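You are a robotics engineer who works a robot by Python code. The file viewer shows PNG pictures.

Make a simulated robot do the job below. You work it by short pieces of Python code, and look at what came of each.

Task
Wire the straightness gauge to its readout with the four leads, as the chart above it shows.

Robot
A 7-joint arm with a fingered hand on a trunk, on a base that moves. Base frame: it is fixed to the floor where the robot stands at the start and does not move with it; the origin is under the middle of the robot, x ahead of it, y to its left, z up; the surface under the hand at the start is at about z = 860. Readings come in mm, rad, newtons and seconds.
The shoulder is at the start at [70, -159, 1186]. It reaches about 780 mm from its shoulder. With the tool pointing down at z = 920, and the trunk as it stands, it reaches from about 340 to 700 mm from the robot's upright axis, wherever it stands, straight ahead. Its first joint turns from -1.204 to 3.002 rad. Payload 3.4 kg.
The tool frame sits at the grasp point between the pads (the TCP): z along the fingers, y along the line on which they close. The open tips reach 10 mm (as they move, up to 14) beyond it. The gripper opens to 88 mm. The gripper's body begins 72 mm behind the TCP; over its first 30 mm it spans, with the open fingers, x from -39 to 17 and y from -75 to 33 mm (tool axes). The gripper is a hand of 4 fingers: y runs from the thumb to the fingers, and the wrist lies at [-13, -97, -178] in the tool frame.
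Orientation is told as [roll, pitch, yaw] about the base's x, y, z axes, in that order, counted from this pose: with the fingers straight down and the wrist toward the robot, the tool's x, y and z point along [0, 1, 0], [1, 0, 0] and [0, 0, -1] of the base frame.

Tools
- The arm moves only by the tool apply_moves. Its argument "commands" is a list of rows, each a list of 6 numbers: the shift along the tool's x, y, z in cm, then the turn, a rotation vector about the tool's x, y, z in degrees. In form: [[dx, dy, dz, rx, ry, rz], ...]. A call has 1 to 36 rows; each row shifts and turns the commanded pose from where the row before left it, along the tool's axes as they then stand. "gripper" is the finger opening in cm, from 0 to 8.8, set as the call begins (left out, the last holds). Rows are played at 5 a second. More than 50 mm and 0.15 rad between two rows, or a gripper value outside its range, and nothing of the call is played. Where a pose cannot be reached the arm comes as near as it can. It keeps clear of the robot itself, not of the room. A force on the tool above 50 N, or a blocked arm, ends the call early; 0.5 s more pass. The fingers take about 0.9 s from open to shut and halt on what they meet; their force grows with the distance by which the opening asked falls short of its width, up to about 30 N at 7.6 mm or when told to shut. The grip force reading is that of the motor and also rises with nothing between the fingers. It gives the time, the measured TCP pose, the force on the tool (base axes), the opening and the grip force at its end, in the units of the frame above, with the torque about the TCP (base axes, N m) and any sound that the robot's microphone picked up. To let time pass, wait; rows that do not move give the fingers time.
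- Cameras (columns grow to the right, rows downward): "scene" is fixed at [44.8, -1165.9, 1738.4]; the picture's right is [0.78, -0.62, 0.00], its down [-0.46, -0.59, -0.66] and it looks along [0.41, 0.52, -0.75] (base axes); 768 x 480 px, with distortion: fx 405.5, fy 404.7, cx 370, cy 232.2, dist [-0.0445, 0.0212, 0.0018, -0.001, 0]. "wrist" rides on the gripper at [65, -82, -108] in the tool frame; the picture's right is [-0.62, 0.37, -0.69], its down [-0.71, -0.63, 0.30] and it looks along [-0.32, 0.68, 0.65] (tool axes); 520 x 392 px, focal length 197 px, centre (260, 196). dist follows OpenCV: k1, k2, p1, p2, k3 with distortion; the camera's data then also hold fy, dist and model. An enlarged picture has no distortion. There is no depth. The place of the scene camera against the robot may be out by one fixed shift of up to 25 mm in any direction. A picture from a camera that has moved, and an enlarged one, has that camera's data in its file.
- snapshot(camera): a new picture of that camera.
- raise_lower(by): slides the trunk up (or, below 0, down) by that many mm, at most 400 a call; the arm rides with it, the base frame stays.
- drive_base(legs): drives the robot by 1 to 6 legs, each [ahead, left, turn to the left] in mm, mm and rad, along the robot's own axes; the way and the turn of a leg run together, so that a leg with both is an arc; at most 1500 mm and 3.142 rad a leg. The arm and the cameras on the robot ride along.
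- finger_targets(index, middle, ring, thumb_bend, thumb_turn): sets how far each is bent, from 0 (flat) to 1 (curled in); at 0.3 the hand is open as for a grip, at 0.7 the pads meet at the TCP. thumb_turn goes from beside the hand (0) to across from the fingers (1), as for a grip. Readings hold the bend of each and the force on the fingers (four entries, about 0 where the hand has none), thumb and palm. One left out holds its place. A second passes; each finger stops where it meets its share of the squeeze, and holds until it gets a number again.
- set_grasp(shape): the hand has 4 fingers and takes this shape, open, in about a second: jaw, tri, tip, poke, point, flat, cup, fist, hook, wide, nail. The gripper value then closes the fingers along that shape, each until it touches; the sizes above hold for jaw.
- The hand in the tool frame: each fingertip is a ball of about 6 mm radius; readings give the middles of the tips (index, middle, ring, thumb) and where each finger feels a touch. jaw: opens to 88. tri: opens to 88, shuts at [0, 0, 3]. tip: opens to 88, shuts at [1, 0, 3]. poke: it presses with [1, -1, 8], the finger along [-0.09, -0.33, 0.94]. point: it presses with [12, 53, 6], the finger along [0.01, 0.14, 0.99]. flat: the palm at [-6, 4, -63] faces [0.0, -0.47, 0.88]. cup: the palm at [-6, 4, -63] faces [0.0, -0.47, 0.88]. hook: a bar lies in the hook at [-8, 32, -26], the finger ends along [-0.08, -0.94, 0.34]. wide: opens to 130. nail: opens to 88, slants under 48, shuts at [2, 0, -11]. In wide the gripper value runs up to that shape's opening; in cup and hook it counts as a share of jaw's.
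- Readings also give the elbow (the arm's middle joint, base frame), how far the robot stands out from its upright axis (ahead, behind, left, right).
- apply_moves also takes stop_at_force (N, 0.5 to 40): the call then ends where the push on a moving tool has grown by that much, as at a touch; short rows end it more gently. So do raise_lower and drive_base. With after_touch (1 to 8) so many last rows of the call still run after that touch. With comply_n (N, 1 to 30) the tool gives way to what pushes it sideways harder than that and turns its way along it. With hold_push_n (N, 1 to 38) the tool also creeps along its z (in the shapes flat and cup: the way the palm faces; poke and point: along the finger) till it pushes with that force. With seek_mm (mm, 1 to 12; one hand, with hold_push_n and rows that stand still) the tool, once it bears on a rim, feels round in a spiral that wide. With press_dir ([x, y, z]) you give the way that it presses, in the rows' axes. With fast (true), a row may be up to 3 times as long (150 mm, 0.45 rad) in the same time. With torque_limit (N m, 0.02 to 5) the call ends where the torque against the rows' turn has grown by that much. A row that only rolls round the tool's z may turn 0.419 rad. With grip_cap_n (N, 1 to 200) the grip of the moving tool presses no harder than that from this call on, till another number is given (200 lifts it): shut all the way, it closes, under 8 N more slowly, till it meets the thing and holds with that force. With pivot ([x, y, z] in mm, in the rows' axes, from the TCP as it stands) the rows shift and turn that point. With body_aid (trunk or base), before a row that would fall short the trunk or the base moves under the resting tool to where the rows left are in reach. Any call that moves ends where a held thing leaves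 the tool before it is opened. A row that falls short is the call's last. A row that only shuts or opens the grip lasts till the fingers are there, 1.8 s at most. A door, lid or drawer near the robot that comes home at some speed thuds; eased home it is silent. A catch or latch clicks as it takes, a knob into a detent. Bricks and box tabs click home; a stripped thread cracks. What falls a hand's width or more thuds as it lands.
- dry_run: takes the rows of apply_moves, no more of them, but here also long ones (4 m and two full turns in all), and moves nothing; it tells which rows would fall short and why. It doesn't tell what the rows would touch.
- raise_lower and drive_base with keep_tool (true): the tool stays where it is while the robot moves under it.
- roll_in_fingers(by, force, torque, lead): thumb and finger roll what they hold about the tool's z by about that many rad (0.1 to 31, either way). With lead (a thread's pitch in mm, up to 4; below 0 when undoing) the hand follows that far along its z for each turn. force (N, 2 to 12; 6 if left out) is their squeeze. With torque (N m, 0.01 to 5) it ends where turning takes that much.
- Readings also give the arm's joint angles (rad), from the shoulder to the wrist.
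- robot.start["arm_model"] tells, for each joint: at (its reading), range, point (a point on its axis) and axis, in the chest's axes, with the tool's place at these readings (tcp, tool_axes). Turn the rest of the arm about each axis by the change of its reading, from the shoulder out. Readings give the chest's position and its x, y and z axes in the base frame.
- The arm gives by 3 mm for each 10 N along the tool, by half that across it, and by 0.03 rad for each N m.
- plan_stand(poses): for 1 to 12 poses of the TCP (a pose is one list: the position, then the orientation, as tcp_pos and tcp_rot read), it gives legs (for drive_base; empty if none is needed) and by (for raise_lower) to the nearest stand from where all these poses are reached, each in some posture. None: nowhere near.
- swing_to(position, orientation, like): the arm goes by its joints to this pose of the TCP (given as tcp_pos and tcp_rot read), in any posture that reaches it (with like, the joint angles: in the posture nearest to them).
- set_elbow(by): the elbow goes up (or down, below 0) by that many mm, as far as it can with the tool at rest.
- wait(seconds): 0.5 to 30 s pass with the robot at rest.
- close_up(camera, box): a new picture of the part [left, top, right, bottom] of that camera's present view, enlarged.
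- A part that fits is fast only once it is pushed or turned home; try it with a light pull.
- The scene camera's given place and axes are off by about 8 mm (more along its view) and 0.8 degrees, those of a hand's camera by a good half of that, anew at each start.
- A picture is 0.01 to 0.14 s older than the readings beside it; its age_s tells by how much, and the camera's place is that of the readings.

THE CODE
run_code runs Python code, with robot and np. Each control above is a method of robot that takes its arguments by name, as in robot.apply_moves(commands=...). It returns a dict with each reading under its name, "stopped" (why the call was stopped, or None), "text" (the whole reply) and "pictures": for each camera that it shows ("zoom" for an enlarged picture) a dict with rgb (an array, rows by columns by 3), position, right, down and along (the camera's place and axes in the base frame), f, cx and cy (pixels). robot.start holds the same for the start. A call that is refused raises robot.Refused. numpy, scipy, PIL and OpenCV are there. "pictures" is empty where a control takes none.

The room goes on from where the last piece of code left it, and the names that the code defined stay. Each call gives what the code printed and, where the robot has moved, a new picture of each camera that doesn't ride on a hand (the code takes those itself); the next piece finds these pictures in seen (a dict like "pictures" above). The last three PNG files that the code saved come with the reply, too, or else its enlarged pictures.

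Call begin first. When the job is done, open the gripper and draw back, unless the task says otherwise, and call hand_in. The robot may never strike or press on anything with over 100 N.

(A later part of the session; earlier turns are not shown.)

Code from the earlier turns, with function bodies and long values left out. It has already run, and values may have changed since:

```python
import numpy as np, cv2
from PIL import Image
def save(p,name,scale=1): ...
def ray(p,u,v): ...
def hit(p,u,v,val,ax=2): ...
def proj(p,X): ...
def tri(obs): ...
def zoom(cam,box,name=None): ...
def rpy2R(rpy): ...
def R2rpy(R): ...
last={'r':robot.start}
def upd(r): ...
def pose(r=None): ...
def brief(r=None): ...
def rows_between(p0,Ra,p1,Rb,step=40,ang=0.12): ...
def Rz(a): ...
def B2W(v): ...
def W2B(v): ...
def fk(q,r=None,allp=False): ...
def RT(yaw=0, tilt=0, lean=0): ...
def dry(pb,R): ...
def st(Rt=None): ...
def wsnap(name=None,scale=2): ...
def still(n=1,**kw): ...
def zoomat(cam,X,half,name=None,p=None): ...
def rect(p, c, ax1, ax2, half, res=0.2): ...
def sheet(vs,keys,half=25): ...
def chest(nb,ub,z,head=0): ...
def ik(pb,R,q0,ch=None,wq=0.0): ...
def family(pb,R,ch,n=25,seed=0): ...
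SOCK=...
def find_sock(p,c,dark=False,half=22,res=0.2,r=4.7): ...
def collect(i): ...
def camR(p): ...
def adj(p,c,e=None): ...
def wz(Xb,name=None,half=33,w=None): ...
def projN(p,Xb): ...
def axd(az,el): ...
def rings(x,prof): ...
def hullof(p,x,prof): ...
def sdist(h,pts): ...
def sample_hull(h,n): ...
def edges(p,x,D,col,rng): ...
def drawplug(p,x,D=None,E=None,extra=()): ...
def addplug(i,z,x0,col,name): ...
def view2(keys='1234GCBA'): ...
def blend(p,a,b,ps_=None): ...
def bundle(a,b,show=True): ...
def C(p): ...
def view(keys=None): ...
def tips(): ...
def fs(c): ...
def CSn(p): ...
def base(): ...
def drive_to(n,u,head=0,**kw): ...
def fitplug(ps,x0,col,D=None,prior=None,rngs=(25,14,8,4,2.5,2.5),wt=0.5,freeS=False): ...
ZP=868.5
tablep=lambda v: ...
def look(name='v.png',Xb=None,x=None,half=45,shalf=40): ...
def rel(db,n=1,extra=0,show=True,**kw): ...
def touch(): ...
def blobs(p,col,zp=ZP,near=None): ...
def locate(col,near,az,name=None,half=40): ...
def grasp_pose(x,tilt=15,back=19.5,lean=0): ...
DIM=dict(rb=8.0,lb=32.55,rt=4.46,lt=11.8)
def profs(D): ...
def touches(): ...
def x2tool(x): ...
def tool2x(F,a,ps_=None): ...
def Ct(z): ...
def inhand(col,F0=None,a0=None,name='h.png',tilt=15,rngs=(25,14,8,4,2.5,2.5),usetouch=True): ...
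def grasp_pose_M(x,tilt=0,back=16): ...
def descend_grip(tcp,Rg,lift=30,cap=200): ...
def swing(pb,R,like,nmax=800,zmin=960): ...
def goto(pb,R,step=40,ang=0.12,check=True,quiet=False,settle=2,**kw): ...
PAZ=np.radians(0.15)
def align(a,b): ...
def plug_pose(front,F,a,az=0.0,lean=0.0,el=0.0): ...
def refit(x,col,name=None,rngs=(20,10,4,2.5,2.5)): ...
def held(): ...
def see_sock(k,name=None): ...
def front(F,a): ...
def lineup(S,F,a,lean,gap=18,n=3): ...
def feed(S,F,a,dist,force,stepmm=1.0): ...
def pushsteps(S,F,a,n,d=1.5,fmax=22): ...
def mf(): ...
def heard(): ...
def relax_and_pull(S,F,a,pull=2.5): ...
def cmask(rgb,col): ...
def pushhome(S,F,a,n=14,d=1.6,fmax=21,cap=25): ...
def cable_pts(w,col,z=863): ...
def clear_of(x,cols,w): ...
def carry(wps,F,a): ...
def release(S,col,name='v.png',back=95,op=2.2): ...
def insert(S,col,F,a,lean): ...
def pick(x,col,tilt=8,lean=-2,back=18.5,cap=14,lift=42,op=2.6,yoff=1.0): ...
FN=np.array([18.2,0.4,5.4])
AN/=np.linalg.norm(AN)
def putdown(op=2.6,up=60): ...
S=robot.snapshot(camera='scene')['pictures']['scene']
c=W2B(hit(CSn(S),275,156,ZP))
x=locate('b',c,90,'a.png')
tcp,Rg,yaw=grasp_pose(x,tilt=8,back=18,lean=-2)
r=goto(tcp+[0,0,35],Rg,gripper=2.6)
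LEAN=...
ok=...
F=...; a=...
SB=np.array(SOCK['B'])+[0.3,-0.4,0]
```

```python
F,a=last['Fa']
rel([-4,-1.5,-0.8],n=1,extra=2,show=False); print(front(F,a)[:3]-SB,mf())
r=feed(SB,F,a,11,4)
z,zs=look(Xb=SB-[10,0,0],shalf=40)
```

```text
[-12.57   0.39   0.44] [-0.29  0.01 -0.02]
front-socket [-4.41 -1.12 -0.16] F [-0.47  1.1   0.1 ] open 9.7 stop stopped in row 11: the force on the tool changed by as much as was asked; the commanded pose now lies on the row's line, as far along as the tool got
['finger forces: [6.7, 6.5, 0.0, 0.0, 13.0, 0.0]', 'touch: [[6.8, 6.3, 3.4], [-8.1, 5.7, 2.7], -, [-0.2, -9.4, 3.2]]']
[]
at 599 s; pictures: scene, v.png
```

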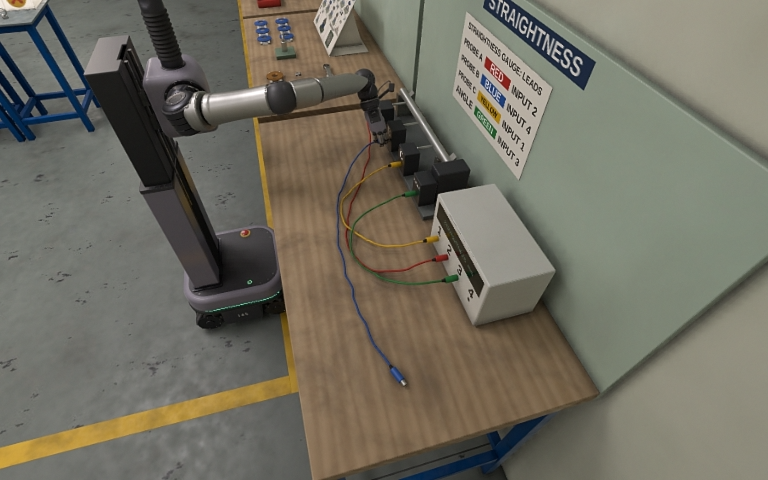

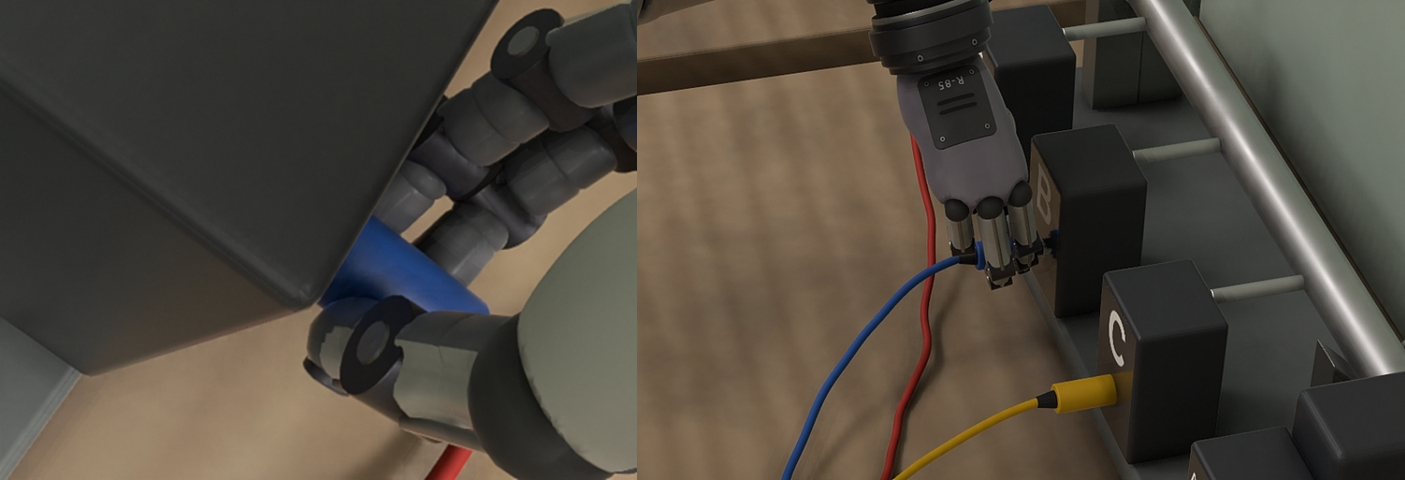

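```python
ok=pushhome(SB,F,a)
if ok:
    relax_and_pull(SB,F,a); release(SB,'b')
```

```text
0 front [-4.66 -1.59  0.64] F [-2.65 -1.94  0.74] open 6.0 [[6.6, 4.8, 4.1], [-8.8, 5.4, 1.6], None, [-0.4, -10.0, 3.5]] [] None
1 front [-3.75 -1.95  0.9 ] F [-4.97 -1.88  0.86] open 6.0 [[7.5, 5.1, 4.3], [-8.0, 5.9, 3.5], None, [-1.2, -10.1, 2.4]] [] None
2 front [-4.52 -3.57  0.91] F [-9.21 -4.24 -1.17] open 4.7 [[10.7, 4.0, 3.1], [-5.3, 6.7, 2.4], None, [0.2, -10.7, 3.6]] [] None
3 front [-3.24 -3.09  1.07] F [-10.97  -2.18  -0.77] open 4.6 [[10.1, 4.0, 4.6], [-3.8, 5.5, 2.9], None, [0.5, -10.4, 3.3]] [] None
4 front [-0.81 -3.67  0.11] F [-14.1   -1.47  -0.86] open 5.3 [[7.7, 5.4, 3.6], [-7.1, 6.5, 2.2], None, [0.0, -9.6, 2.9]] [] None
5 front [ 1.15 -3.07  1.86] F [-12.27   0.71   0.79] open 6.3 [[7.8, 4.6, 4.1], [-12.1, 5.1, 2.6], None, [-0.9, -11.0, 2.8]] [] None
6 front [ 1.56 -3.04  2.16] F [-14.41   0.17   1.39] open 6.3 [[7.8, 3.9, 3.7], [-12.6, 4.8, 1.8], None, [-0.8, -11.9, 3.3]] [] None
7 front [ 1.88 -2.06  2.51] F [-16.67   0.14   1.1 ] open 5.9 [[7.6, 3.8, 4.6], [-10.1, 4.7, 2.3], None, [-0.7, -10.9, 2.8]] [] None
8 front [ 6.67 -1.54  3.18] F [-16.79  -1.35   0.24] open 6.7 [[2.7, 4.3, 4.0], [-10.4, 5.6, 2.6], None, [-6.9, -10.0, 3.1]] [] None
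9 front [ 8.36 -3.43  2.68] F [-9.16 -1.24  3.41] open 6.7 [[4.4, 4.2, 4.2], [-12.8, 6.5, 3.3], None, [-8.3, -9.5, 3.0]] [] None
at 610 s; pictures: scene
```

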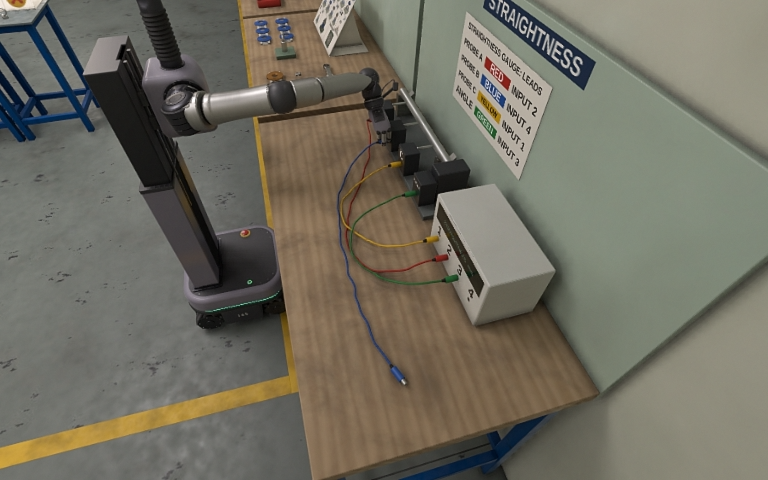

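```python
print(last['r']['text'])
z,zs=look(Xb=SB-[10,0,0],shalf=30,half=33)
```

```text
t: 610.5
tcp_pos: [779.7, -330.2, 916.5]
tcp_rot: [0.19, 0.175, -1.985]
wrist_force: [-7.2, 2.0, 2.3]
mean force: [-8.9, 2.48, 3.41]
moment: [0.06, 0.0, -0.02]
opening: 6.7
gripper_force: 24.7
shape: tri
bend: [0.7, 0.67, 1.0, 0.64, 1.0]
finger forces: [10.7, 10.9, 0.1, 0.0, 19.5, 0.0]
fingertips: [[3.9, 6.2, 1.7], [-12.6, 8.8, 2.8], [-21.1, -4.0, -55.5], [-7.0, -12.5, 1.8]]
touch: [[4.4, 4.2, 4.2], [-12.8, 6.5, 3.3], -, [-8.3, -9.5, 3.0]]
joint angles: [1.784, 0.319, 1.084, 0.862, 1.504, 1.489, -0.962]
elbow: [476.4, -238.4, 1143.1]
joints allow a turn about the tool's z of: [0.175, -1.745]
trunk travel left (down, up): [-719.0, 121.0]
robot x, y, heading: [244.9, 98.0, -0.405]
stands out: [717.0, 253.0, 255.0, 298.0]
chest position: [247.7, 98.0, 1096.2]
chest axes: [[0.9194, -0.3934, 0.0012], [0.3934, 0.9194, 0.001], [-0.0014, -0.0004, 1.0]]
at 610 s; pictures: v.png
```

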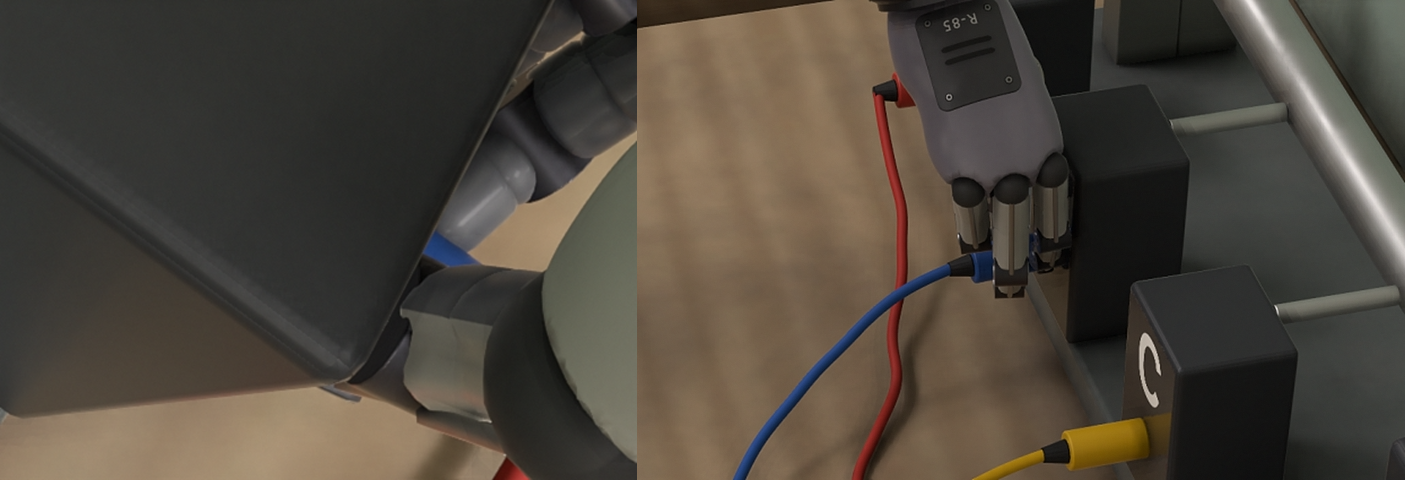

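```python
zs=zoom('scene',[365,125,425,175]); zc=CSn(zs); print(zs['f'])
xy,_,E,m=fitplug([zc],[*SOCK['C'],PAZ,0],'y',rngs=(20,10,4,2.5),wt=0,prior=lambda v:np.array([(v[2]-910.6)*5,v[4]*100,v[3]*100]))
off=xy[:3]-SOCK['C']; print('local offset',off,m)
im=np.array(zs['rgb']).copy()
for S_ in (SOCK['C'],SOCK['B']):
    h=hullof(zc,np.r_[np.array(S_)+off,PAZ,0],profs(DIM)[0]); cv2.polylines(im,[np.round(h.points[h.vertices]*16).astype(np.int32)],True,(0,255,255),1,cv2.LINE_AA,4)
Image.fromarray(im).resize((1536,960),Image.LANCZOS).save('a.png')
```

```text
3841.0
local offset [-0.26 -2.48 -0.01] 0.25451590570275856
at 610 s; pictures: a.png
```

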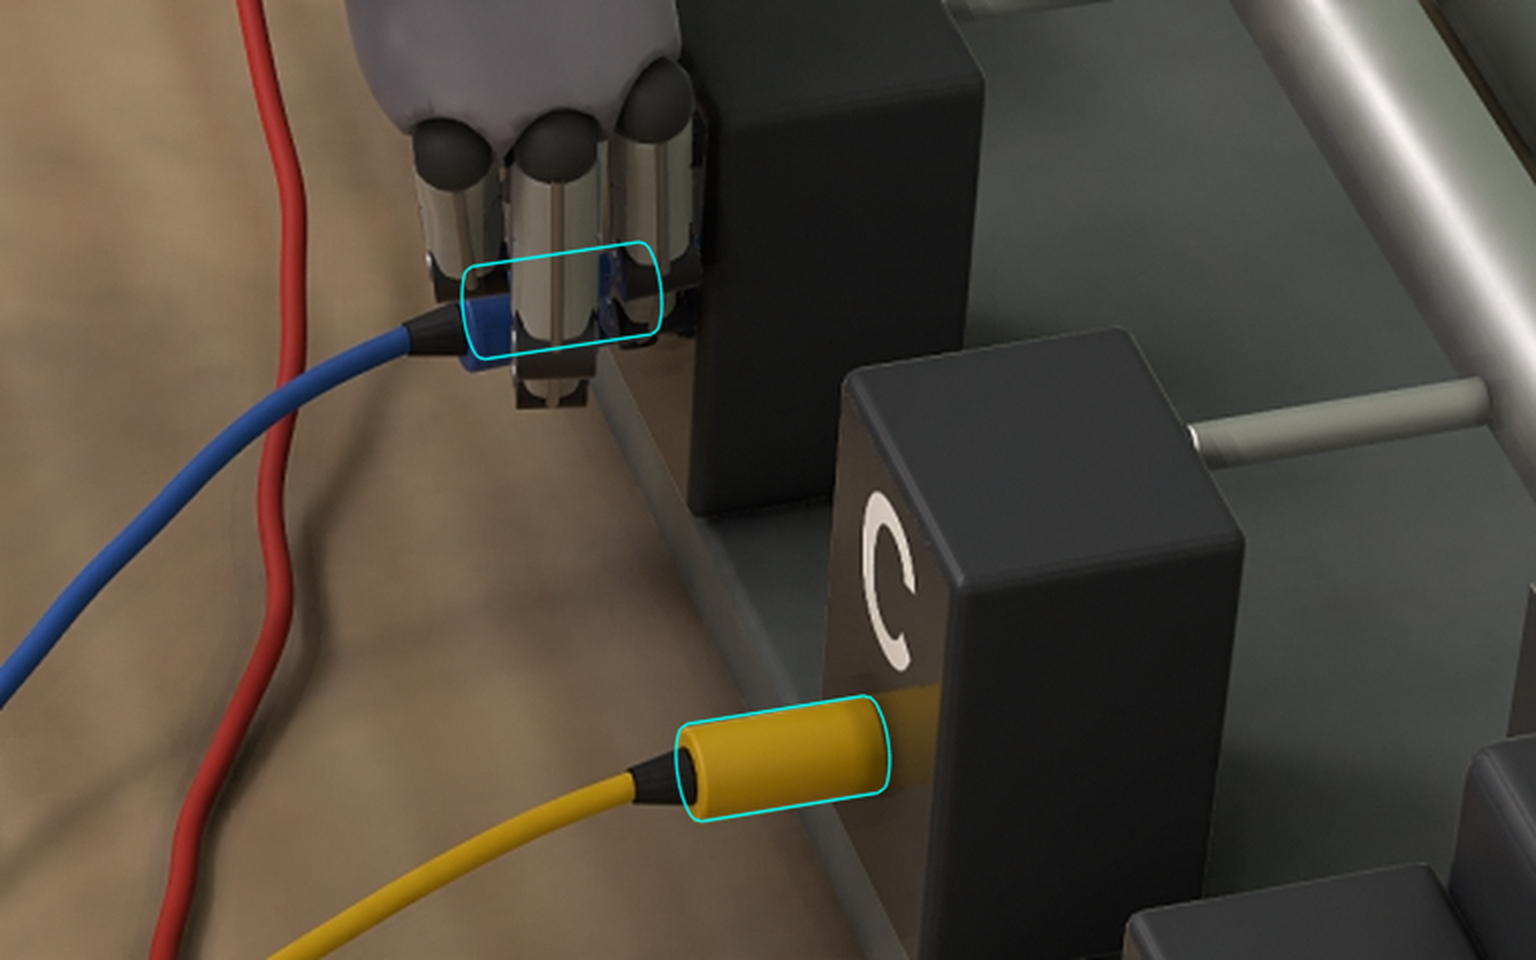

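```python
def sceneB(name='a.png'):
    zs=zoom('scene',[365,125,425,175]); zc=CSn(zs); im=np.array(zs['rgb']).copy()
    for S_ in (SOCK['C'],SOCK['B']):
        h=hullof(zc,np.r_[np.array(S_)+off,PAZ,0],profs(DIM)[0]); cv2.polylines(im,[np.round(h.points[h.vertices]*16).astype(np.int32)],True,(0,255,255),1,cv2.LINE_AA,4)
    Image.fromarray(im[60:260,150:470]).resize((1280,800),Image.LANCZOS).save(name)
for d in ([-2.5,0.8,0],[-2,0.8,-0.3],[-1.5,0.8,-0.3],[-1,0.5,0]):
    if mf()[0]>-1: break
    rel(d,n=1,extra=3,show=False); print(front(F,a)[:3]-SB,mf(),touches(),heard())
sceneB()
```

```text
[ 8.31 -3.53  3.01] [-4.67 -2.25  2.98] [[3.2, 3.7, 4.1], [-12.8, 6.2, 3.9], None, [-7.1, -9.1, 2.2]] []
[ 5.15 -2.61  2.4 ] [-3.47 -2.44  3.51] [[7.8, 4.0, 4.0], [-6.8, 6.2, 3.5], None, [-5.0, -8.6, 3.0]] []
[ 4.66 -1.15  2.86] [-3.31 -2.89  4.22] [[8.3, 5.5, 4.2], [-9.0, 5.9, 4.0], None, [-4.9, -9.0, 3.7]] []
[ 4.12 -1.16  2.66] [-0.15 -2.44  3.33] [[7.9, 5.0, 4.2], [-8.7, 5.2, 3.5], None, [-4.5, -8.4, 4.2]] []
at 615 s; pictures: scene, a.png
```

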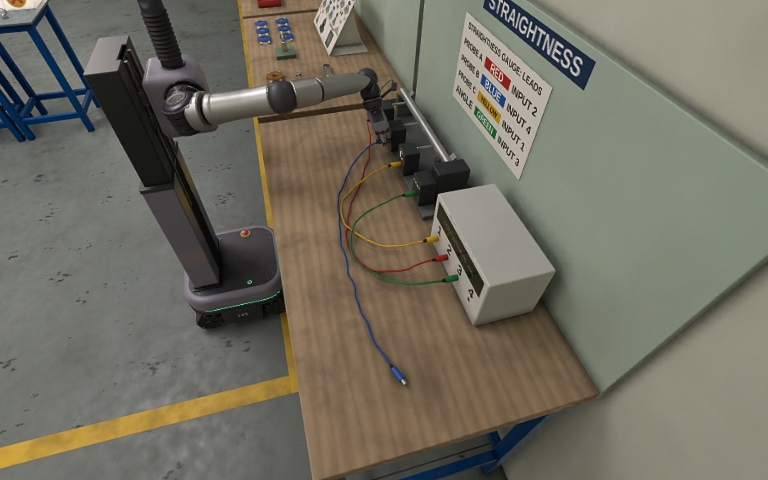

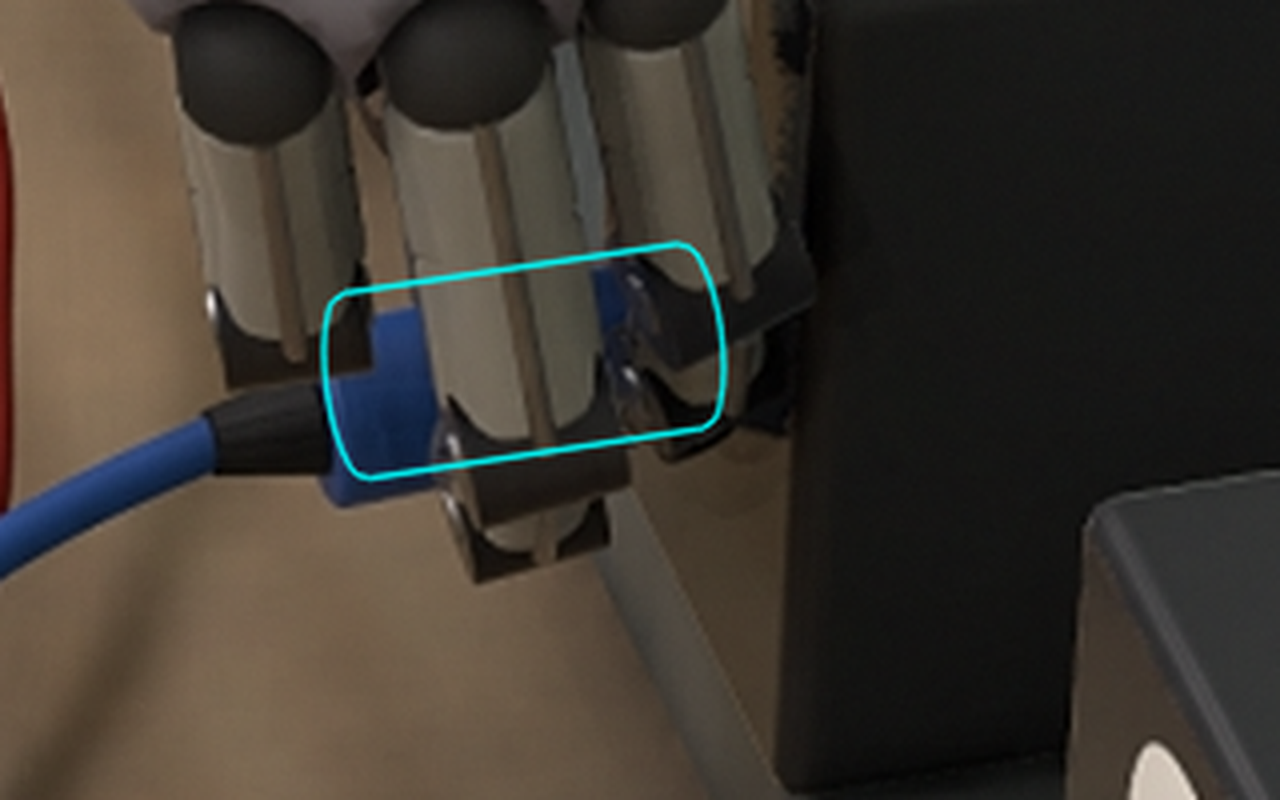

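```python
still(4,gripper=1.9); st(); touch(); print(front(F,a)[:3]-SB)
e=SB+[-4.5,0,0]-front(F,a)[:3]; rel(e,n=3,extra=2,show=False); print(front(F,a)[:3]-SB,mf()); touch()
sceneB(); z,zs=look(Xb=SB-[15,0,0],shalf=30,half=33)
```

```text
t 616.9 B [842.63   7.28 916.3 ]  F [-0.21  0.24 -0.3 ] open 17.5 gf 0.0 stop None
['finger forces: [0.3, 0.1, 0.0, 0.0, 0.0, 0.2]']
[ 4.26 -0.69  2.52]
[-2.79  2.04 -2.18] [-0.24  0.19  0.51]
['finger forces: [0.0, 0.0, 0.0, 0.1, 0.0, 0.0]']
at 618 s; pictures: scene, a.png, v.png
```

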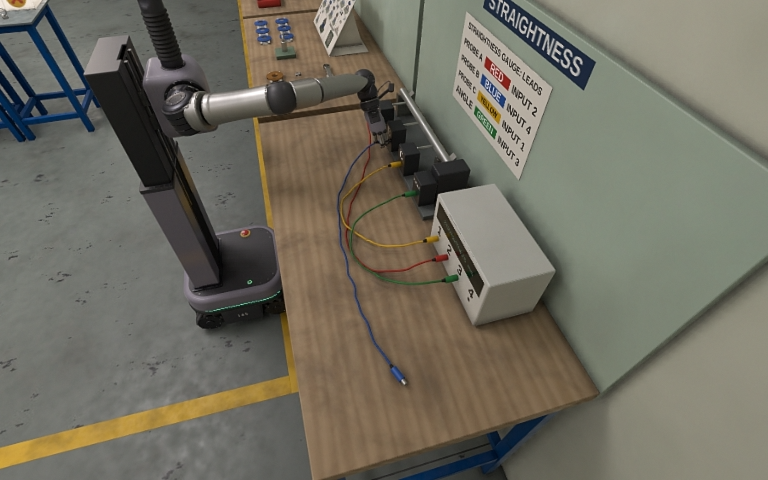

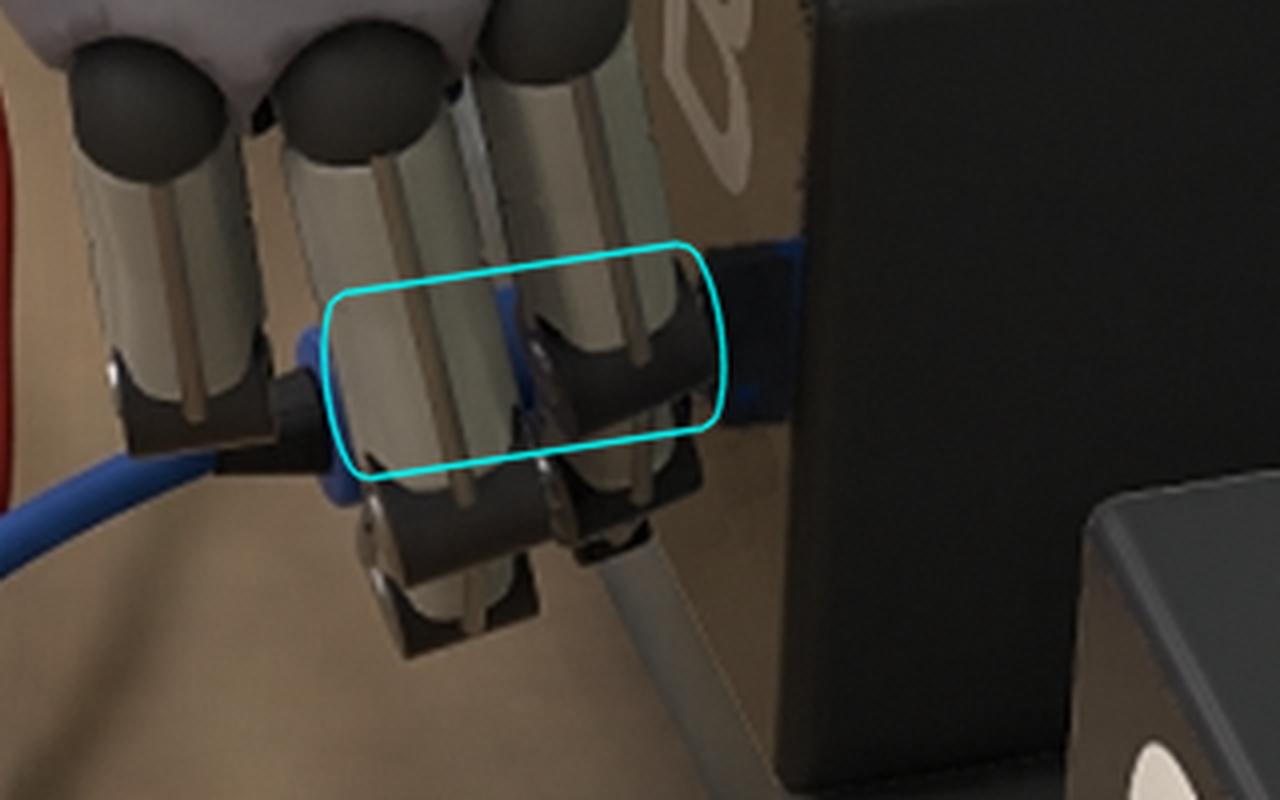

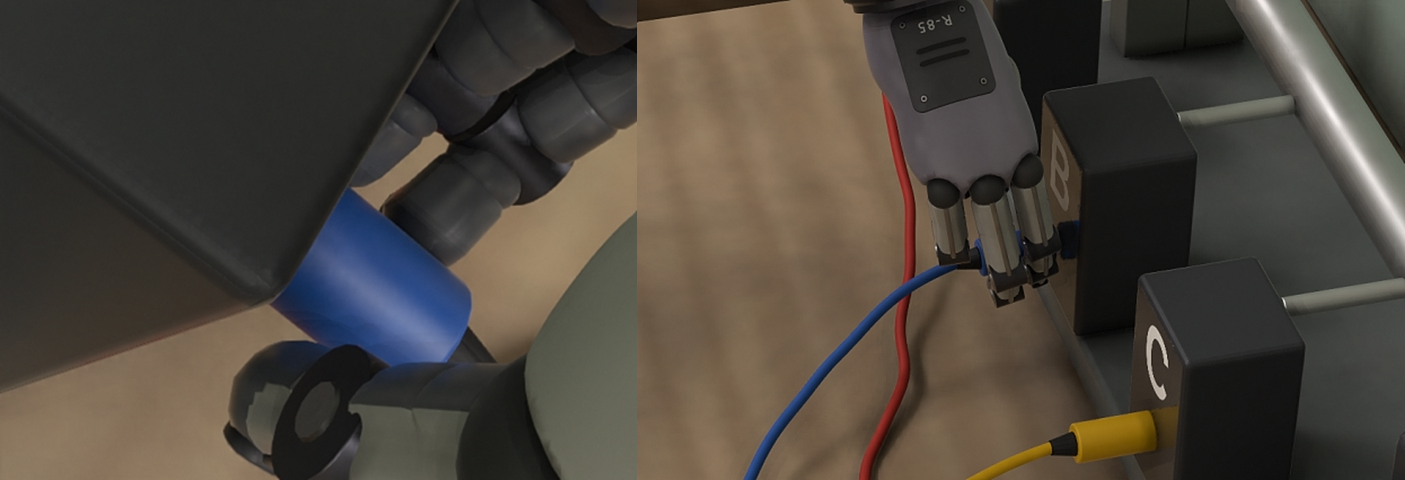

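```python
def fit_in_socket(S,col,name='h.png'):
    z=wz(np.array(S)-[22,0,0],half=33); zc=Ct(z)
    x,_,E,m=fitplug([zc],[S[0]-2,S[1],S[2],PAZ,0],col,rngs=(25,14,8,4,2.5,2.5),wt=0,freeS=True,prior=lambda v:np.array([v[4]*60,(v[5]+0.4)*3,(v[2]-S[2])*0.7]))
    print('front-socket',x[:3]-S,'az,el',np.degrees(x[3:5]),'med',round(m,2),len(E[0][0]),'tool',*x2tool(x))
    Image.fromarray(cv2.resize(drawplug(zc,x),None,fx=1.5,fy=1.5,interpolation=cv2.INTER_CUBIC)).save(name); return x
x=fit_in_socket(SB,'b')
```

```text
front-socket [ 0.51  0.94 -0.18] az,el [-0.6   0.13] med 0.17 36 tool [20.11 -0.43  5.21] [0.98 0.   0.19]
at 618 s; pictures: h.png
```

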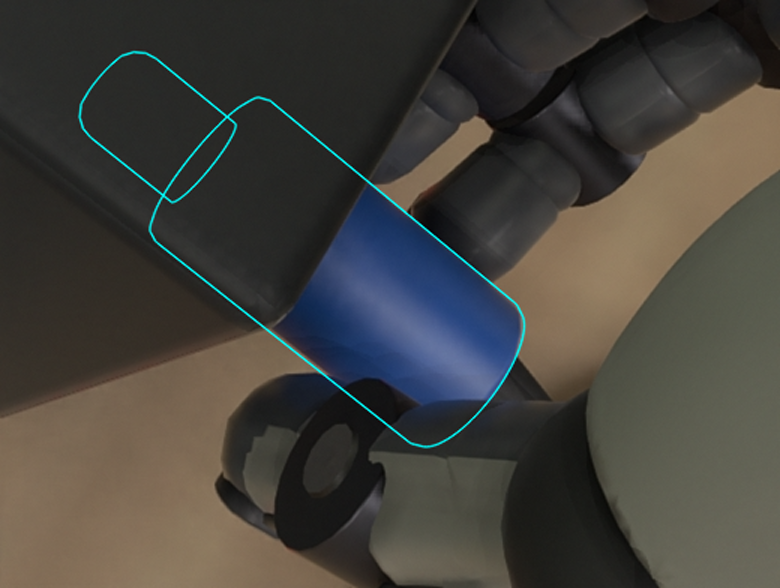

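```python
P_regrip=(W2B(pose()[0]),pose()[1])
release(SB,'b',back=60)
sceneB()
z=wz(SB-[6,0,0],half=20,name='b.png')
```

```text
t 619.0 B [835.72  10.18 911.7 ]  F [1.38 0.59 0.3 ] open 21.0 gf 0.2 stop None
['finger forces: [0.0, 0.0, 0.0, 0.0, 0.1, 0.1]']
[]
t 620.8 B [830.24   8.48 941.6 ]  F [ 0.89  0.71 -0.3 ] open 21.0 gf 0.1 stop None
['finger forces: [0.0, 0.0, 0.0, 0.1, 0.0, 0.1]']
t 622.2 B [769.29   7.97 948.8 ]  F [ 0.2  -1.22 -0.2 ] open 21.0 gf 0.0 stop None
seated: front-socket [-1.77 -0.77 -0.1 ] az,el [-0.2   0.77] med 0.29 139
at 622 s; pictures: scene, v.png, a.png, b.png
```

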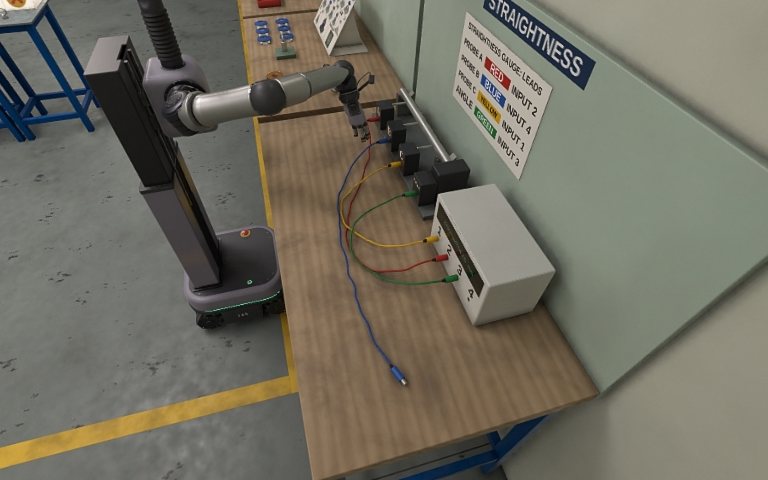

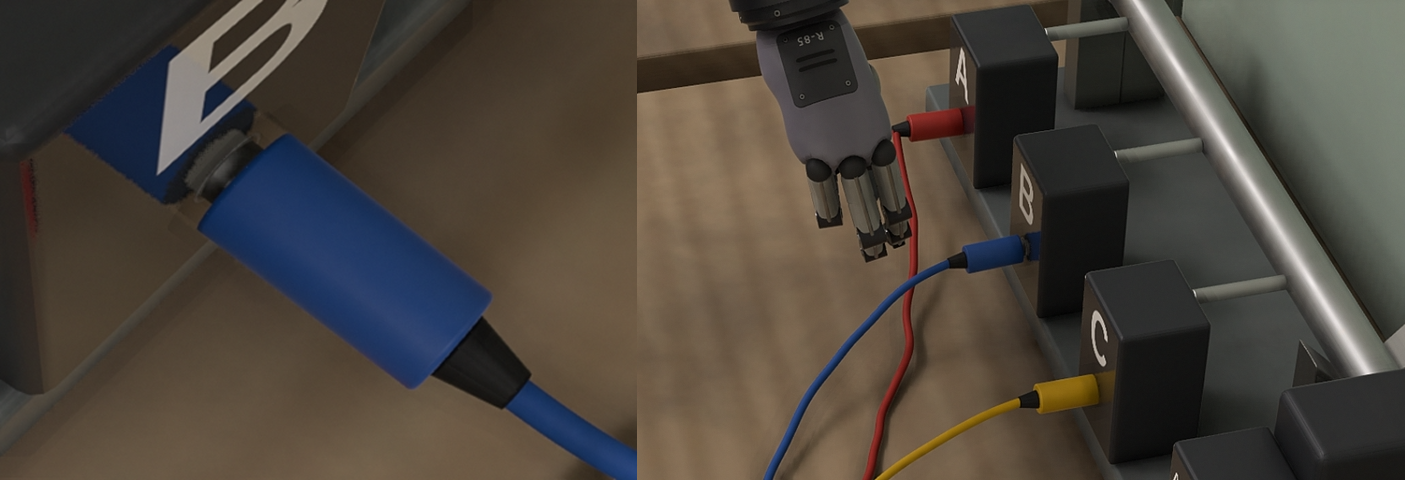

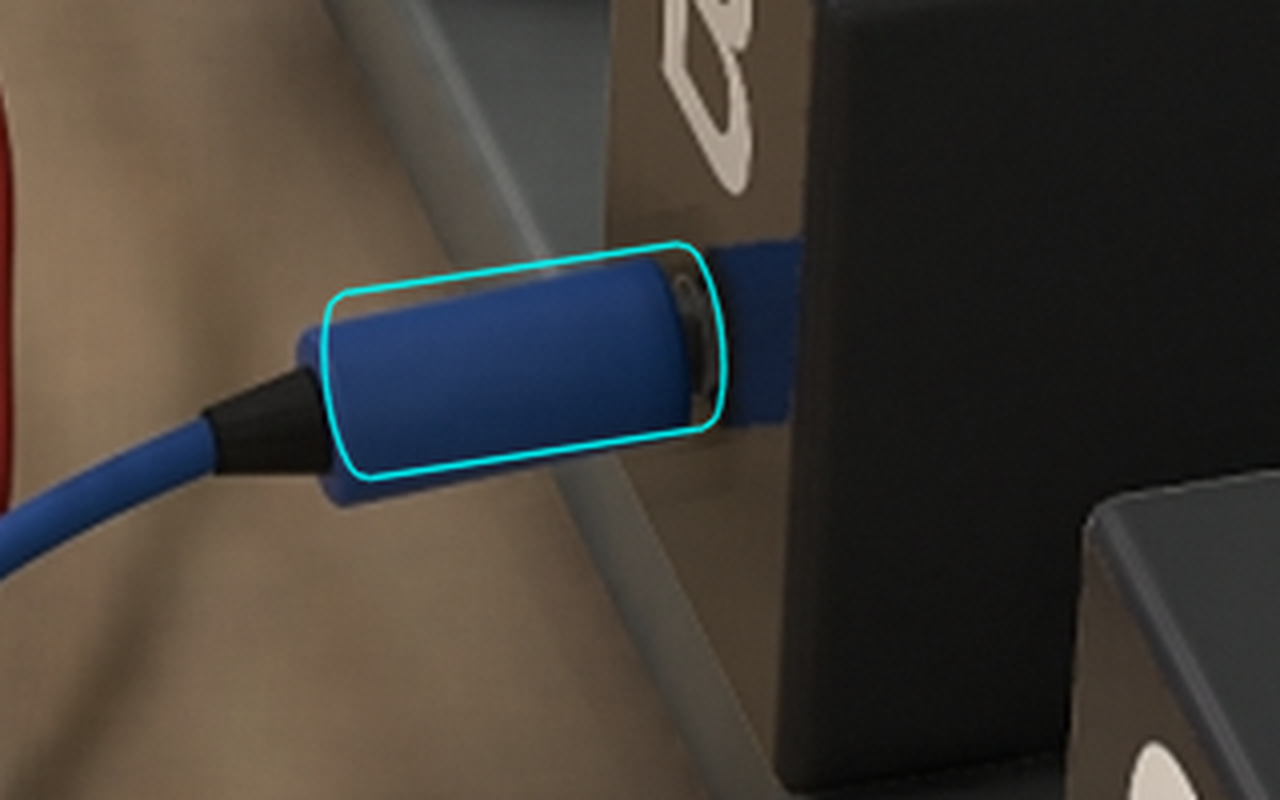

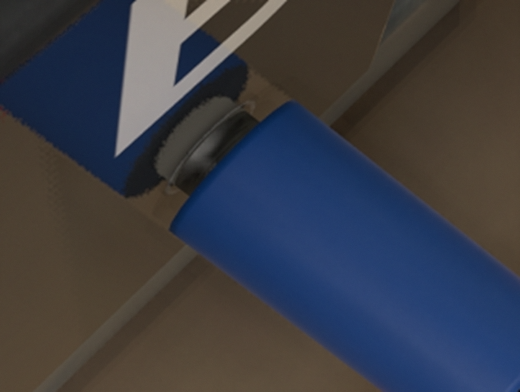

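```python
a=np.array([np.cos(np.radians(10)),0,np.sin(np.radians(10))]); F=np.array([-0.5,-0.5,3.0])+a*19.5
tgt=SB+[-2.5,0,0]; t,R=plug_pose(tgt,F,a,lean=LEAN)
goto(t+[-4,0,30],R,step=15,gripper=2.6)
r=goto(t,R,step=6,stop_at_force=4)
for it in range(3):
    x=fit_in_socket(SB,'b'); Fx,ax=x2tool(x); mid=Fx-ax*19; e=W2B(pose()[1]@(mid-(F-a*19))); print('centre error',e)
    if np.linalg.norm(e)<0.9: break
    rel(e*0.75,n=1,extra=2,show=False)
still(5,gripper=0,grip_cap_n=6); print(mf(),touches())
still(4,gripper=0,grip_cap_n=14); print(mf(),touches(),front(F,a)[:3]-SB)
```

```text
t 623.7 B [830.86   9.84 943.2 ] roterr(deg,B) [ 0.08  0.2  -0.3 ] F [ 0.38 -0.38  0.  ] open 24.5 gf 0.0 stop None
t 625.5 B [834.13   7.54 915.3 ] roterr(deg,B) [0.08 0.14 0.15] F [-0.32 -0.03 -0.4 ] open 24.5 gf 0.0 stop None
front-socket [-0.75 -1.44 -0.81] az,el [-0.97  0.38] med 0.26 49 tool [19.67  0.46  9.02] [0.99 0.02 0.16]
centre error [ 1.41 -0.09 -2.73]
front-socket [-0.63 -0.93 -1.64] az,el [-1.    0.55] med 0.28 47 tool [18.56  0.37  6.7 ] [0.99 0.02 0.16]
centre error [-0.09 -0.37 -0.71]
[ 0.2  -0.61  0.15] [[6.2, 6.5, 4.5], [-7.5, 6.4, 2.9], None, [-0.7, -9.3, 3.2]]
[ 0.13 -0.8  -0.1 ] [[6.9, 7.0, 3.8], [-6.4, 6.7, 3.7], None, [-0.6, -8.5, 3.4]] [-0.7  -0.52 -0.96]
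at 629 s; pictures: scene, h.png
```

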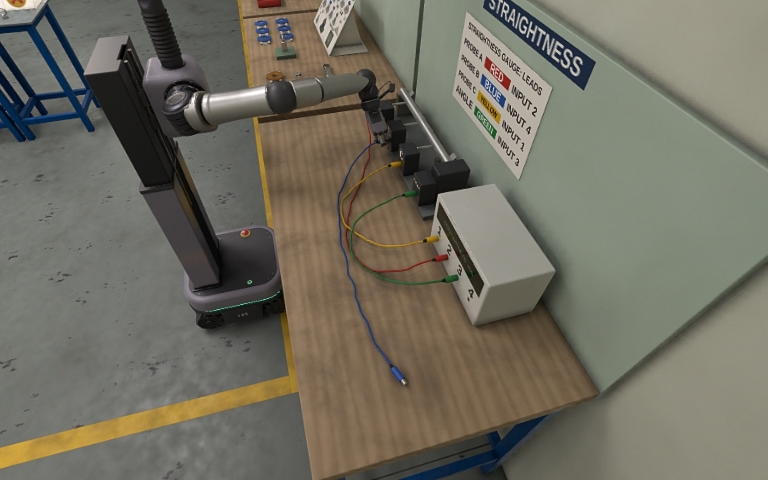

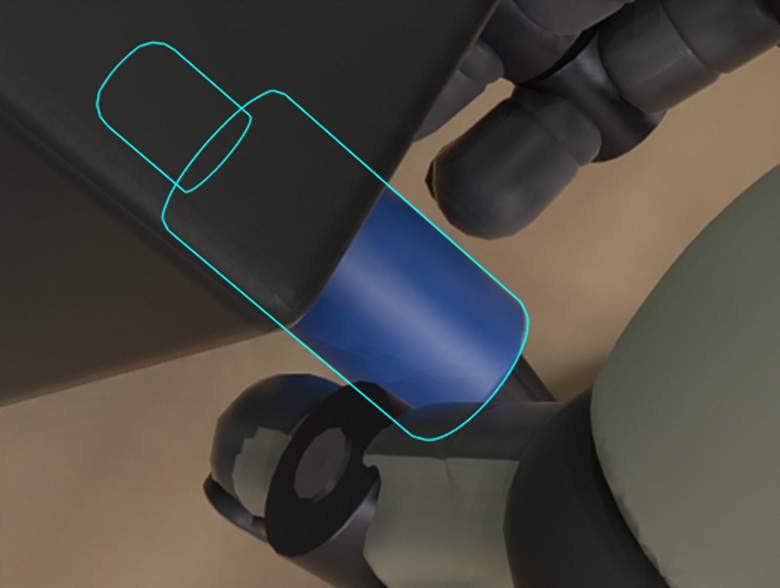

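```python
rel([0,0,1.0],n=1,extra=3,show=False); print(mf())
def pushhome(S,F,a,n=14,d=1.6,fmax=21,cap=25,g=0.1,dmax=7):
    still(3,gripper=0,grip_cap_n=cap); print('gripped',mf())
    for i in range(n):
        f=mf(); r=rel([d,np.clip(f[1]*g,-.4,.4),np.clip(f[2]*g,-.4,.4)],n=1,extra=3,show=False); x=front(F,a); f=mf()
        print(i,'front',x[:3]-S,'F',f,'open',r['opening'],touches(),heard(),r['stopped'])
        if any('snap' in h for h in heard()): return True
        if f[0]<-fmax or r['stopped'] or (x[0]-S[0])>dmax: return False
    return False
ok=pushhome(SB,F,a,cap=28,dmax=8.5)
sceneB()
```

```text
[-1.27 -1.24 -0.69]
gripped [ 0.52  0.02 -0.04]
0 front [0.05 1.54 0.14] F [-1.86  0.29  0.25] open 7.1 [[5.3, 6.7, 3.9], [-7.3, 6.2, 3.1], None, [0.5, -9.4, 2.1]] [] None
1 front [-0.05 -0.82  0.31] F [-5.36 -1.02 -0.14] open 5.8 [[9.3, 6.4, 4.0], [-6.7, 8.0, 3.3], None, [-1.1, -8.7, 2.5]] [] None
2 front [ 0.4  -0.88  0.49] F [-8.12 -1.48  0.03] open 5.7 [[8.8, 6.7, 4.3], [-8.4, 8.2, 3.0], None, [-0.9, -8.9, 2.8]] [] None
3 front [ 1.33 -1.74  0.09] F [-9.39 -1.61 -0.17] open 5.6 [[8.8, 5.3, 2.8], [-7.5, 7.3, 3.5], None, [-0.9, -9.3, 3.3]] ['heard: snap'] None
at 635 s; pictures: scene, a.png
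```

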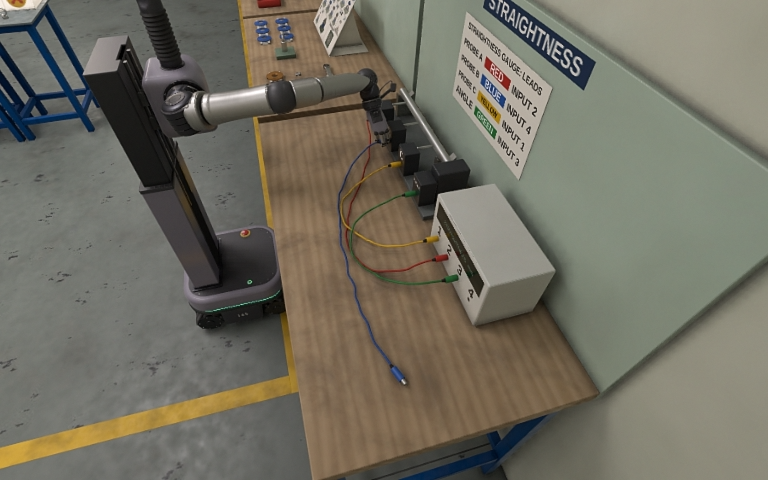

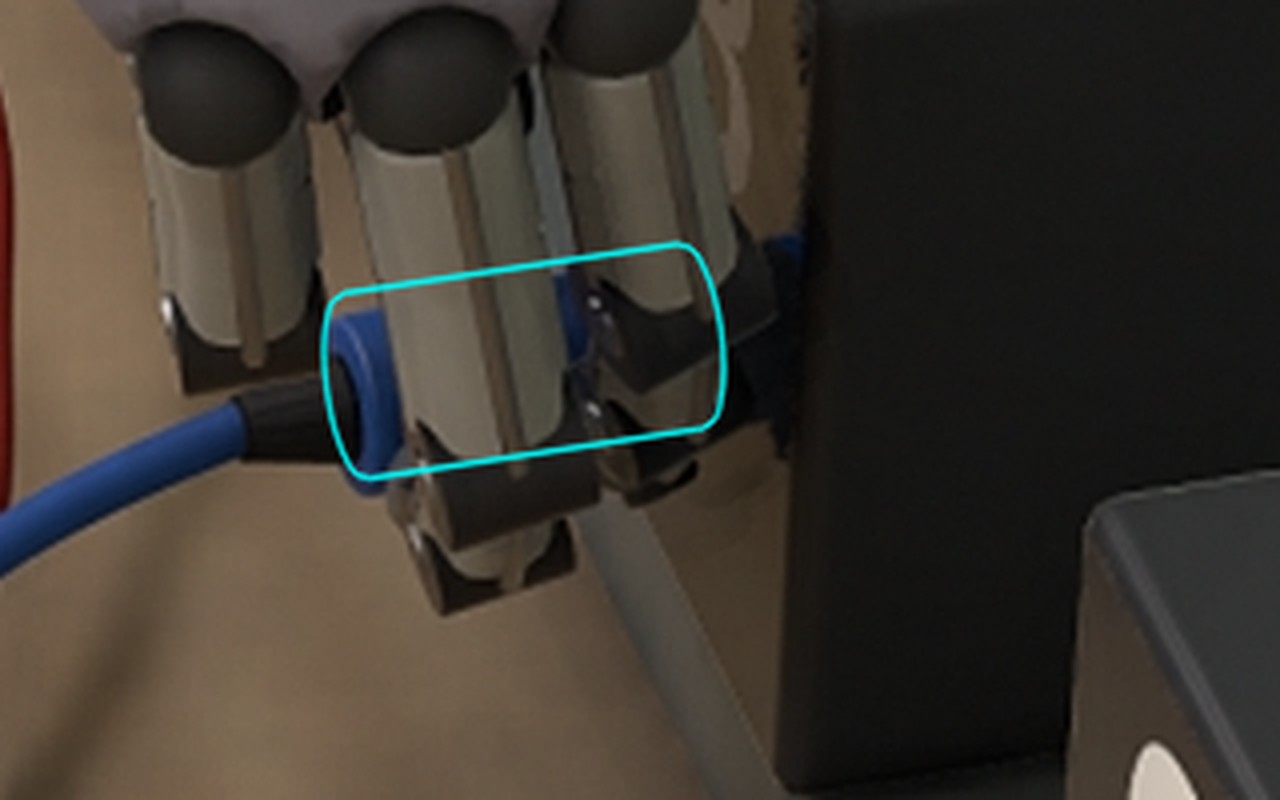

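```python
relax_and_pull(SB,F,a); release(SB,'b',back=60)
```

```text
pull: front [ 1.24 -1.79 -0.51] F [-5.77 -1.16  0.63] []
  pull: front [-0.54 -0.91  0.12] F [-1.3  -0.59 -0.14] []
  pull: front [-0.95 -0.94  0.02] F [1.35 0.28 0.09] []
  pull: front [0.36 0.12 0.26] F [3.78 0.31 0.97] []
t 641.2 B [835.14   7.98 912.7 ]  F [-0.22  0.01 -0.3 ] open 20.6 gf 0.0 stop None
['finger forces: [0.1, 0.1, 0.0, 0.1, 0.0, 0.0]']
[]
t 642.9 B [831.17   7.58 942.7 ]  F [ 0.26 -0.1   0.9 ] open 20.6 gf 0.0 stop None
['finger forces: [0.0, 0.0, 0.0, 0.0, 0.0, 0.1]']
t 644.3 B [771.89   6.48 950.7 ]  F [ 0.18  0.08 -0.4 ] open 20.6 gf 0.0 stop None
seated: front-socket [ 1.23 -0.82 -0.13] az,el [-1.17  0.77] med 0.21 155
at 644 s; pictures: scene, v.png
```

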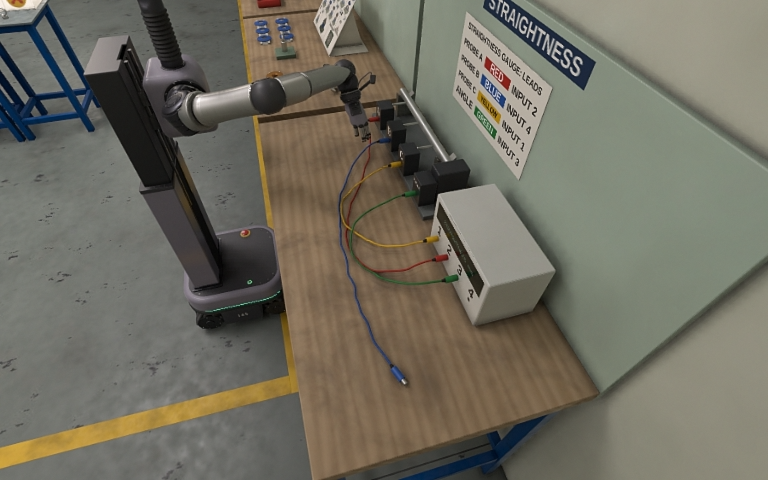

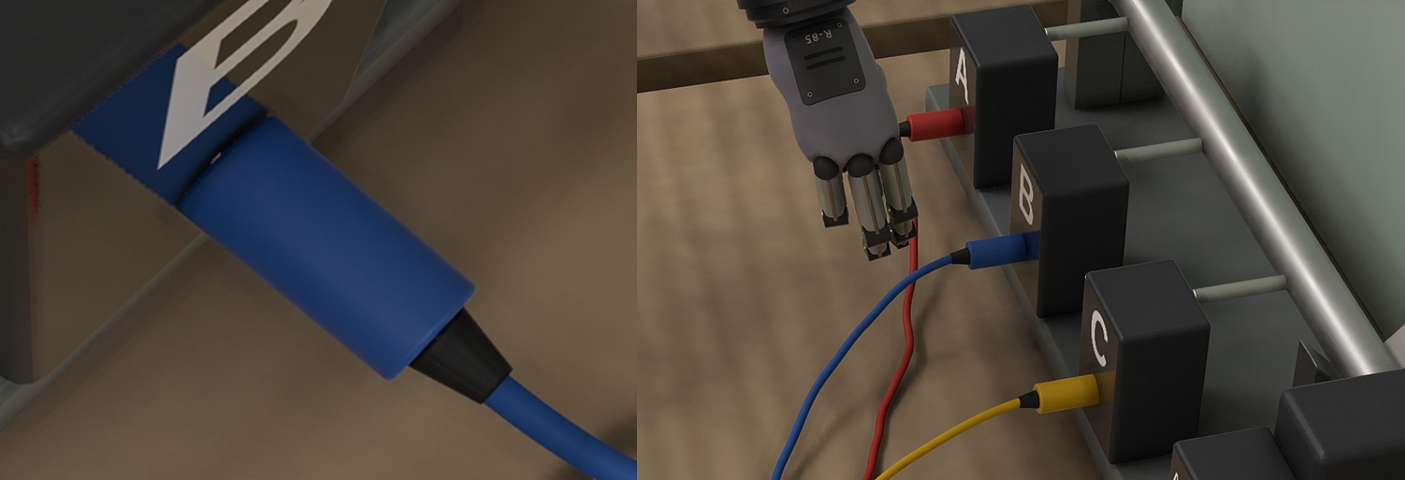

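```python
goto([670,0,1000],RT(-120,8))
S=robot.snapshot(camera='scene')['pictures']['scene']; c=W2B(hit(CSn(S),398,376,ZP)); print(c)
drive_to(190,-500); st()
goto(c+[-20,-10,60],RT(-160,8),gripper=2.6); print(last['r']['joint angles'],last['r']['elbow'])
x=locate('b',c,-65,'a.png')
tcp,Rg,yaw=grasp_pose(x,tilt=8,back=19,lean=-2); print(yaw)
r=goto(tcp+[0,0,35],Rg); print(last['r']['joint angles'])
ok=r is not None and pick(x,'b',op=2.6,back=19.5)
if ok: F,a=inhand('b',FN,AN,rngs=(12,6,4,4,2.5,2.5))
```

```text
t 645.9 B [ 669.69    2.16 1001.6 ] roterr(deg,B) [0.43 0.06 0.14] F [-0.53  0.21 -0.3 ] open 20.6 gf 0.0 stop None
[ 651.36 -752.48  868.5 ]
base [ 198.07 -513.41    0.02] stop None
t 649.6 B [ 679.84 -691.95 1000.2 ]  F [ 0.34 -1.05 -0.1 ] open 20.6 gf 0.0 stop None
t 652.0 B [ 632.87 -761.45  929.9 ] roterr(deg,B) [0.34 0.18 0.08] F [-0.24 -0.21 -0.4 ] open 22.7 gf 0.0 stop None
[2.251, 0.618, 0.574, 1.595, 2.19, 1.744, 0.248] [113.1, -932.6, 1228.2]
plug front [ 657.55 -763.01  868.51] az -69.1 bias 0.0 med 0.19 n 138
-159.11320197478432
t 653.0 B [ 651.11 -745.13  904.7 ] roterr(deg,B) [-0.25 -0.21 -0.28] F [0.05 0.13 0.5 ] open 22.7 gf 0.1 stop None
[2.128, 0.518, 0.6, 1.464, 2.206, 1.735, 0.229]
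t 654.5 B [ 648.48 -744.84  880.9 ] roterr(deg,B) [-0.16  0.19  0.34] F [-0.01  0.54 -0.5 ] open 22.7 gf 0.1 stop None
 refit [ 656.85 -761.85  868.5 ] az -69.7 bias -0.15 med 0.33 n 84
t 655.2 B [ 648.56 -745.02  882.8 ] roterr(deg,B) [-0.18 -0.24 -0.11] F [-0.71  0.89 -0.6 ] open 22.7 gf 0.0 stop None
 refit [ 655.81 -762.56  868.51] az -69.7 bias 0.25 med 0.31 n 97
 plug in tool [16.72 -1.21 16.83] [ 0.99 -0.    0.14]
t 657.5 B [ 650.33 -744.59  870.4 ]  F [0.59 0.15 0.  ] open 24.5 gf 0.1 stop stopped in row 8: the force on the tool changed by as much as was asked; the commanded pose now lies on the row's line, as far along as the tool got
['finger forces: [0.0, 0.0, 0.0, 0.0, 0.1, 0.0]']
 tips z [867.94 866.85 866.83]
['finger forces: [4.4, 2.5, 0.0, 0.0, 6.9, 0.0]', 'touch: [[6.9, 5.7, 3.8], [-6.8, 7.5, 2.3], -, [0.3, -8.9, 2.2]]']
t 660.5 B [ 650.02 -744.61  870.7 ]  F [-0.03 -0.45 -0.4 ] open 8.2 gf 13.9 stop None
t 662.0 B [ 646.89 -744.43  912.1 ]  F [ 1.08  0.79 -0.5 ] open 8.2 gf 14.3 stop None
['finger forces: [8.4, 5.5, 0.0, 0.1, 14.0, 0.0]', 'touch: [[9.2, 6.9, 4.0], [-7.9, 7.5, 2.9], -, [2.1, -8.9, 3.1]]']
in hand: front [18.32 -2.19  6.52] axis [ 0.98 -0.07  0.17] pitch 9.8 yaw -4.3 foot [-0.62 -0.76  3.24] bias -0.2 med 0.25 n 57 33
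  bench: front [ 655.41 -761.61  908.17] az -65.6 el -1.8
at 662 s; pictures: scene, a.png, p.png, h.png
```

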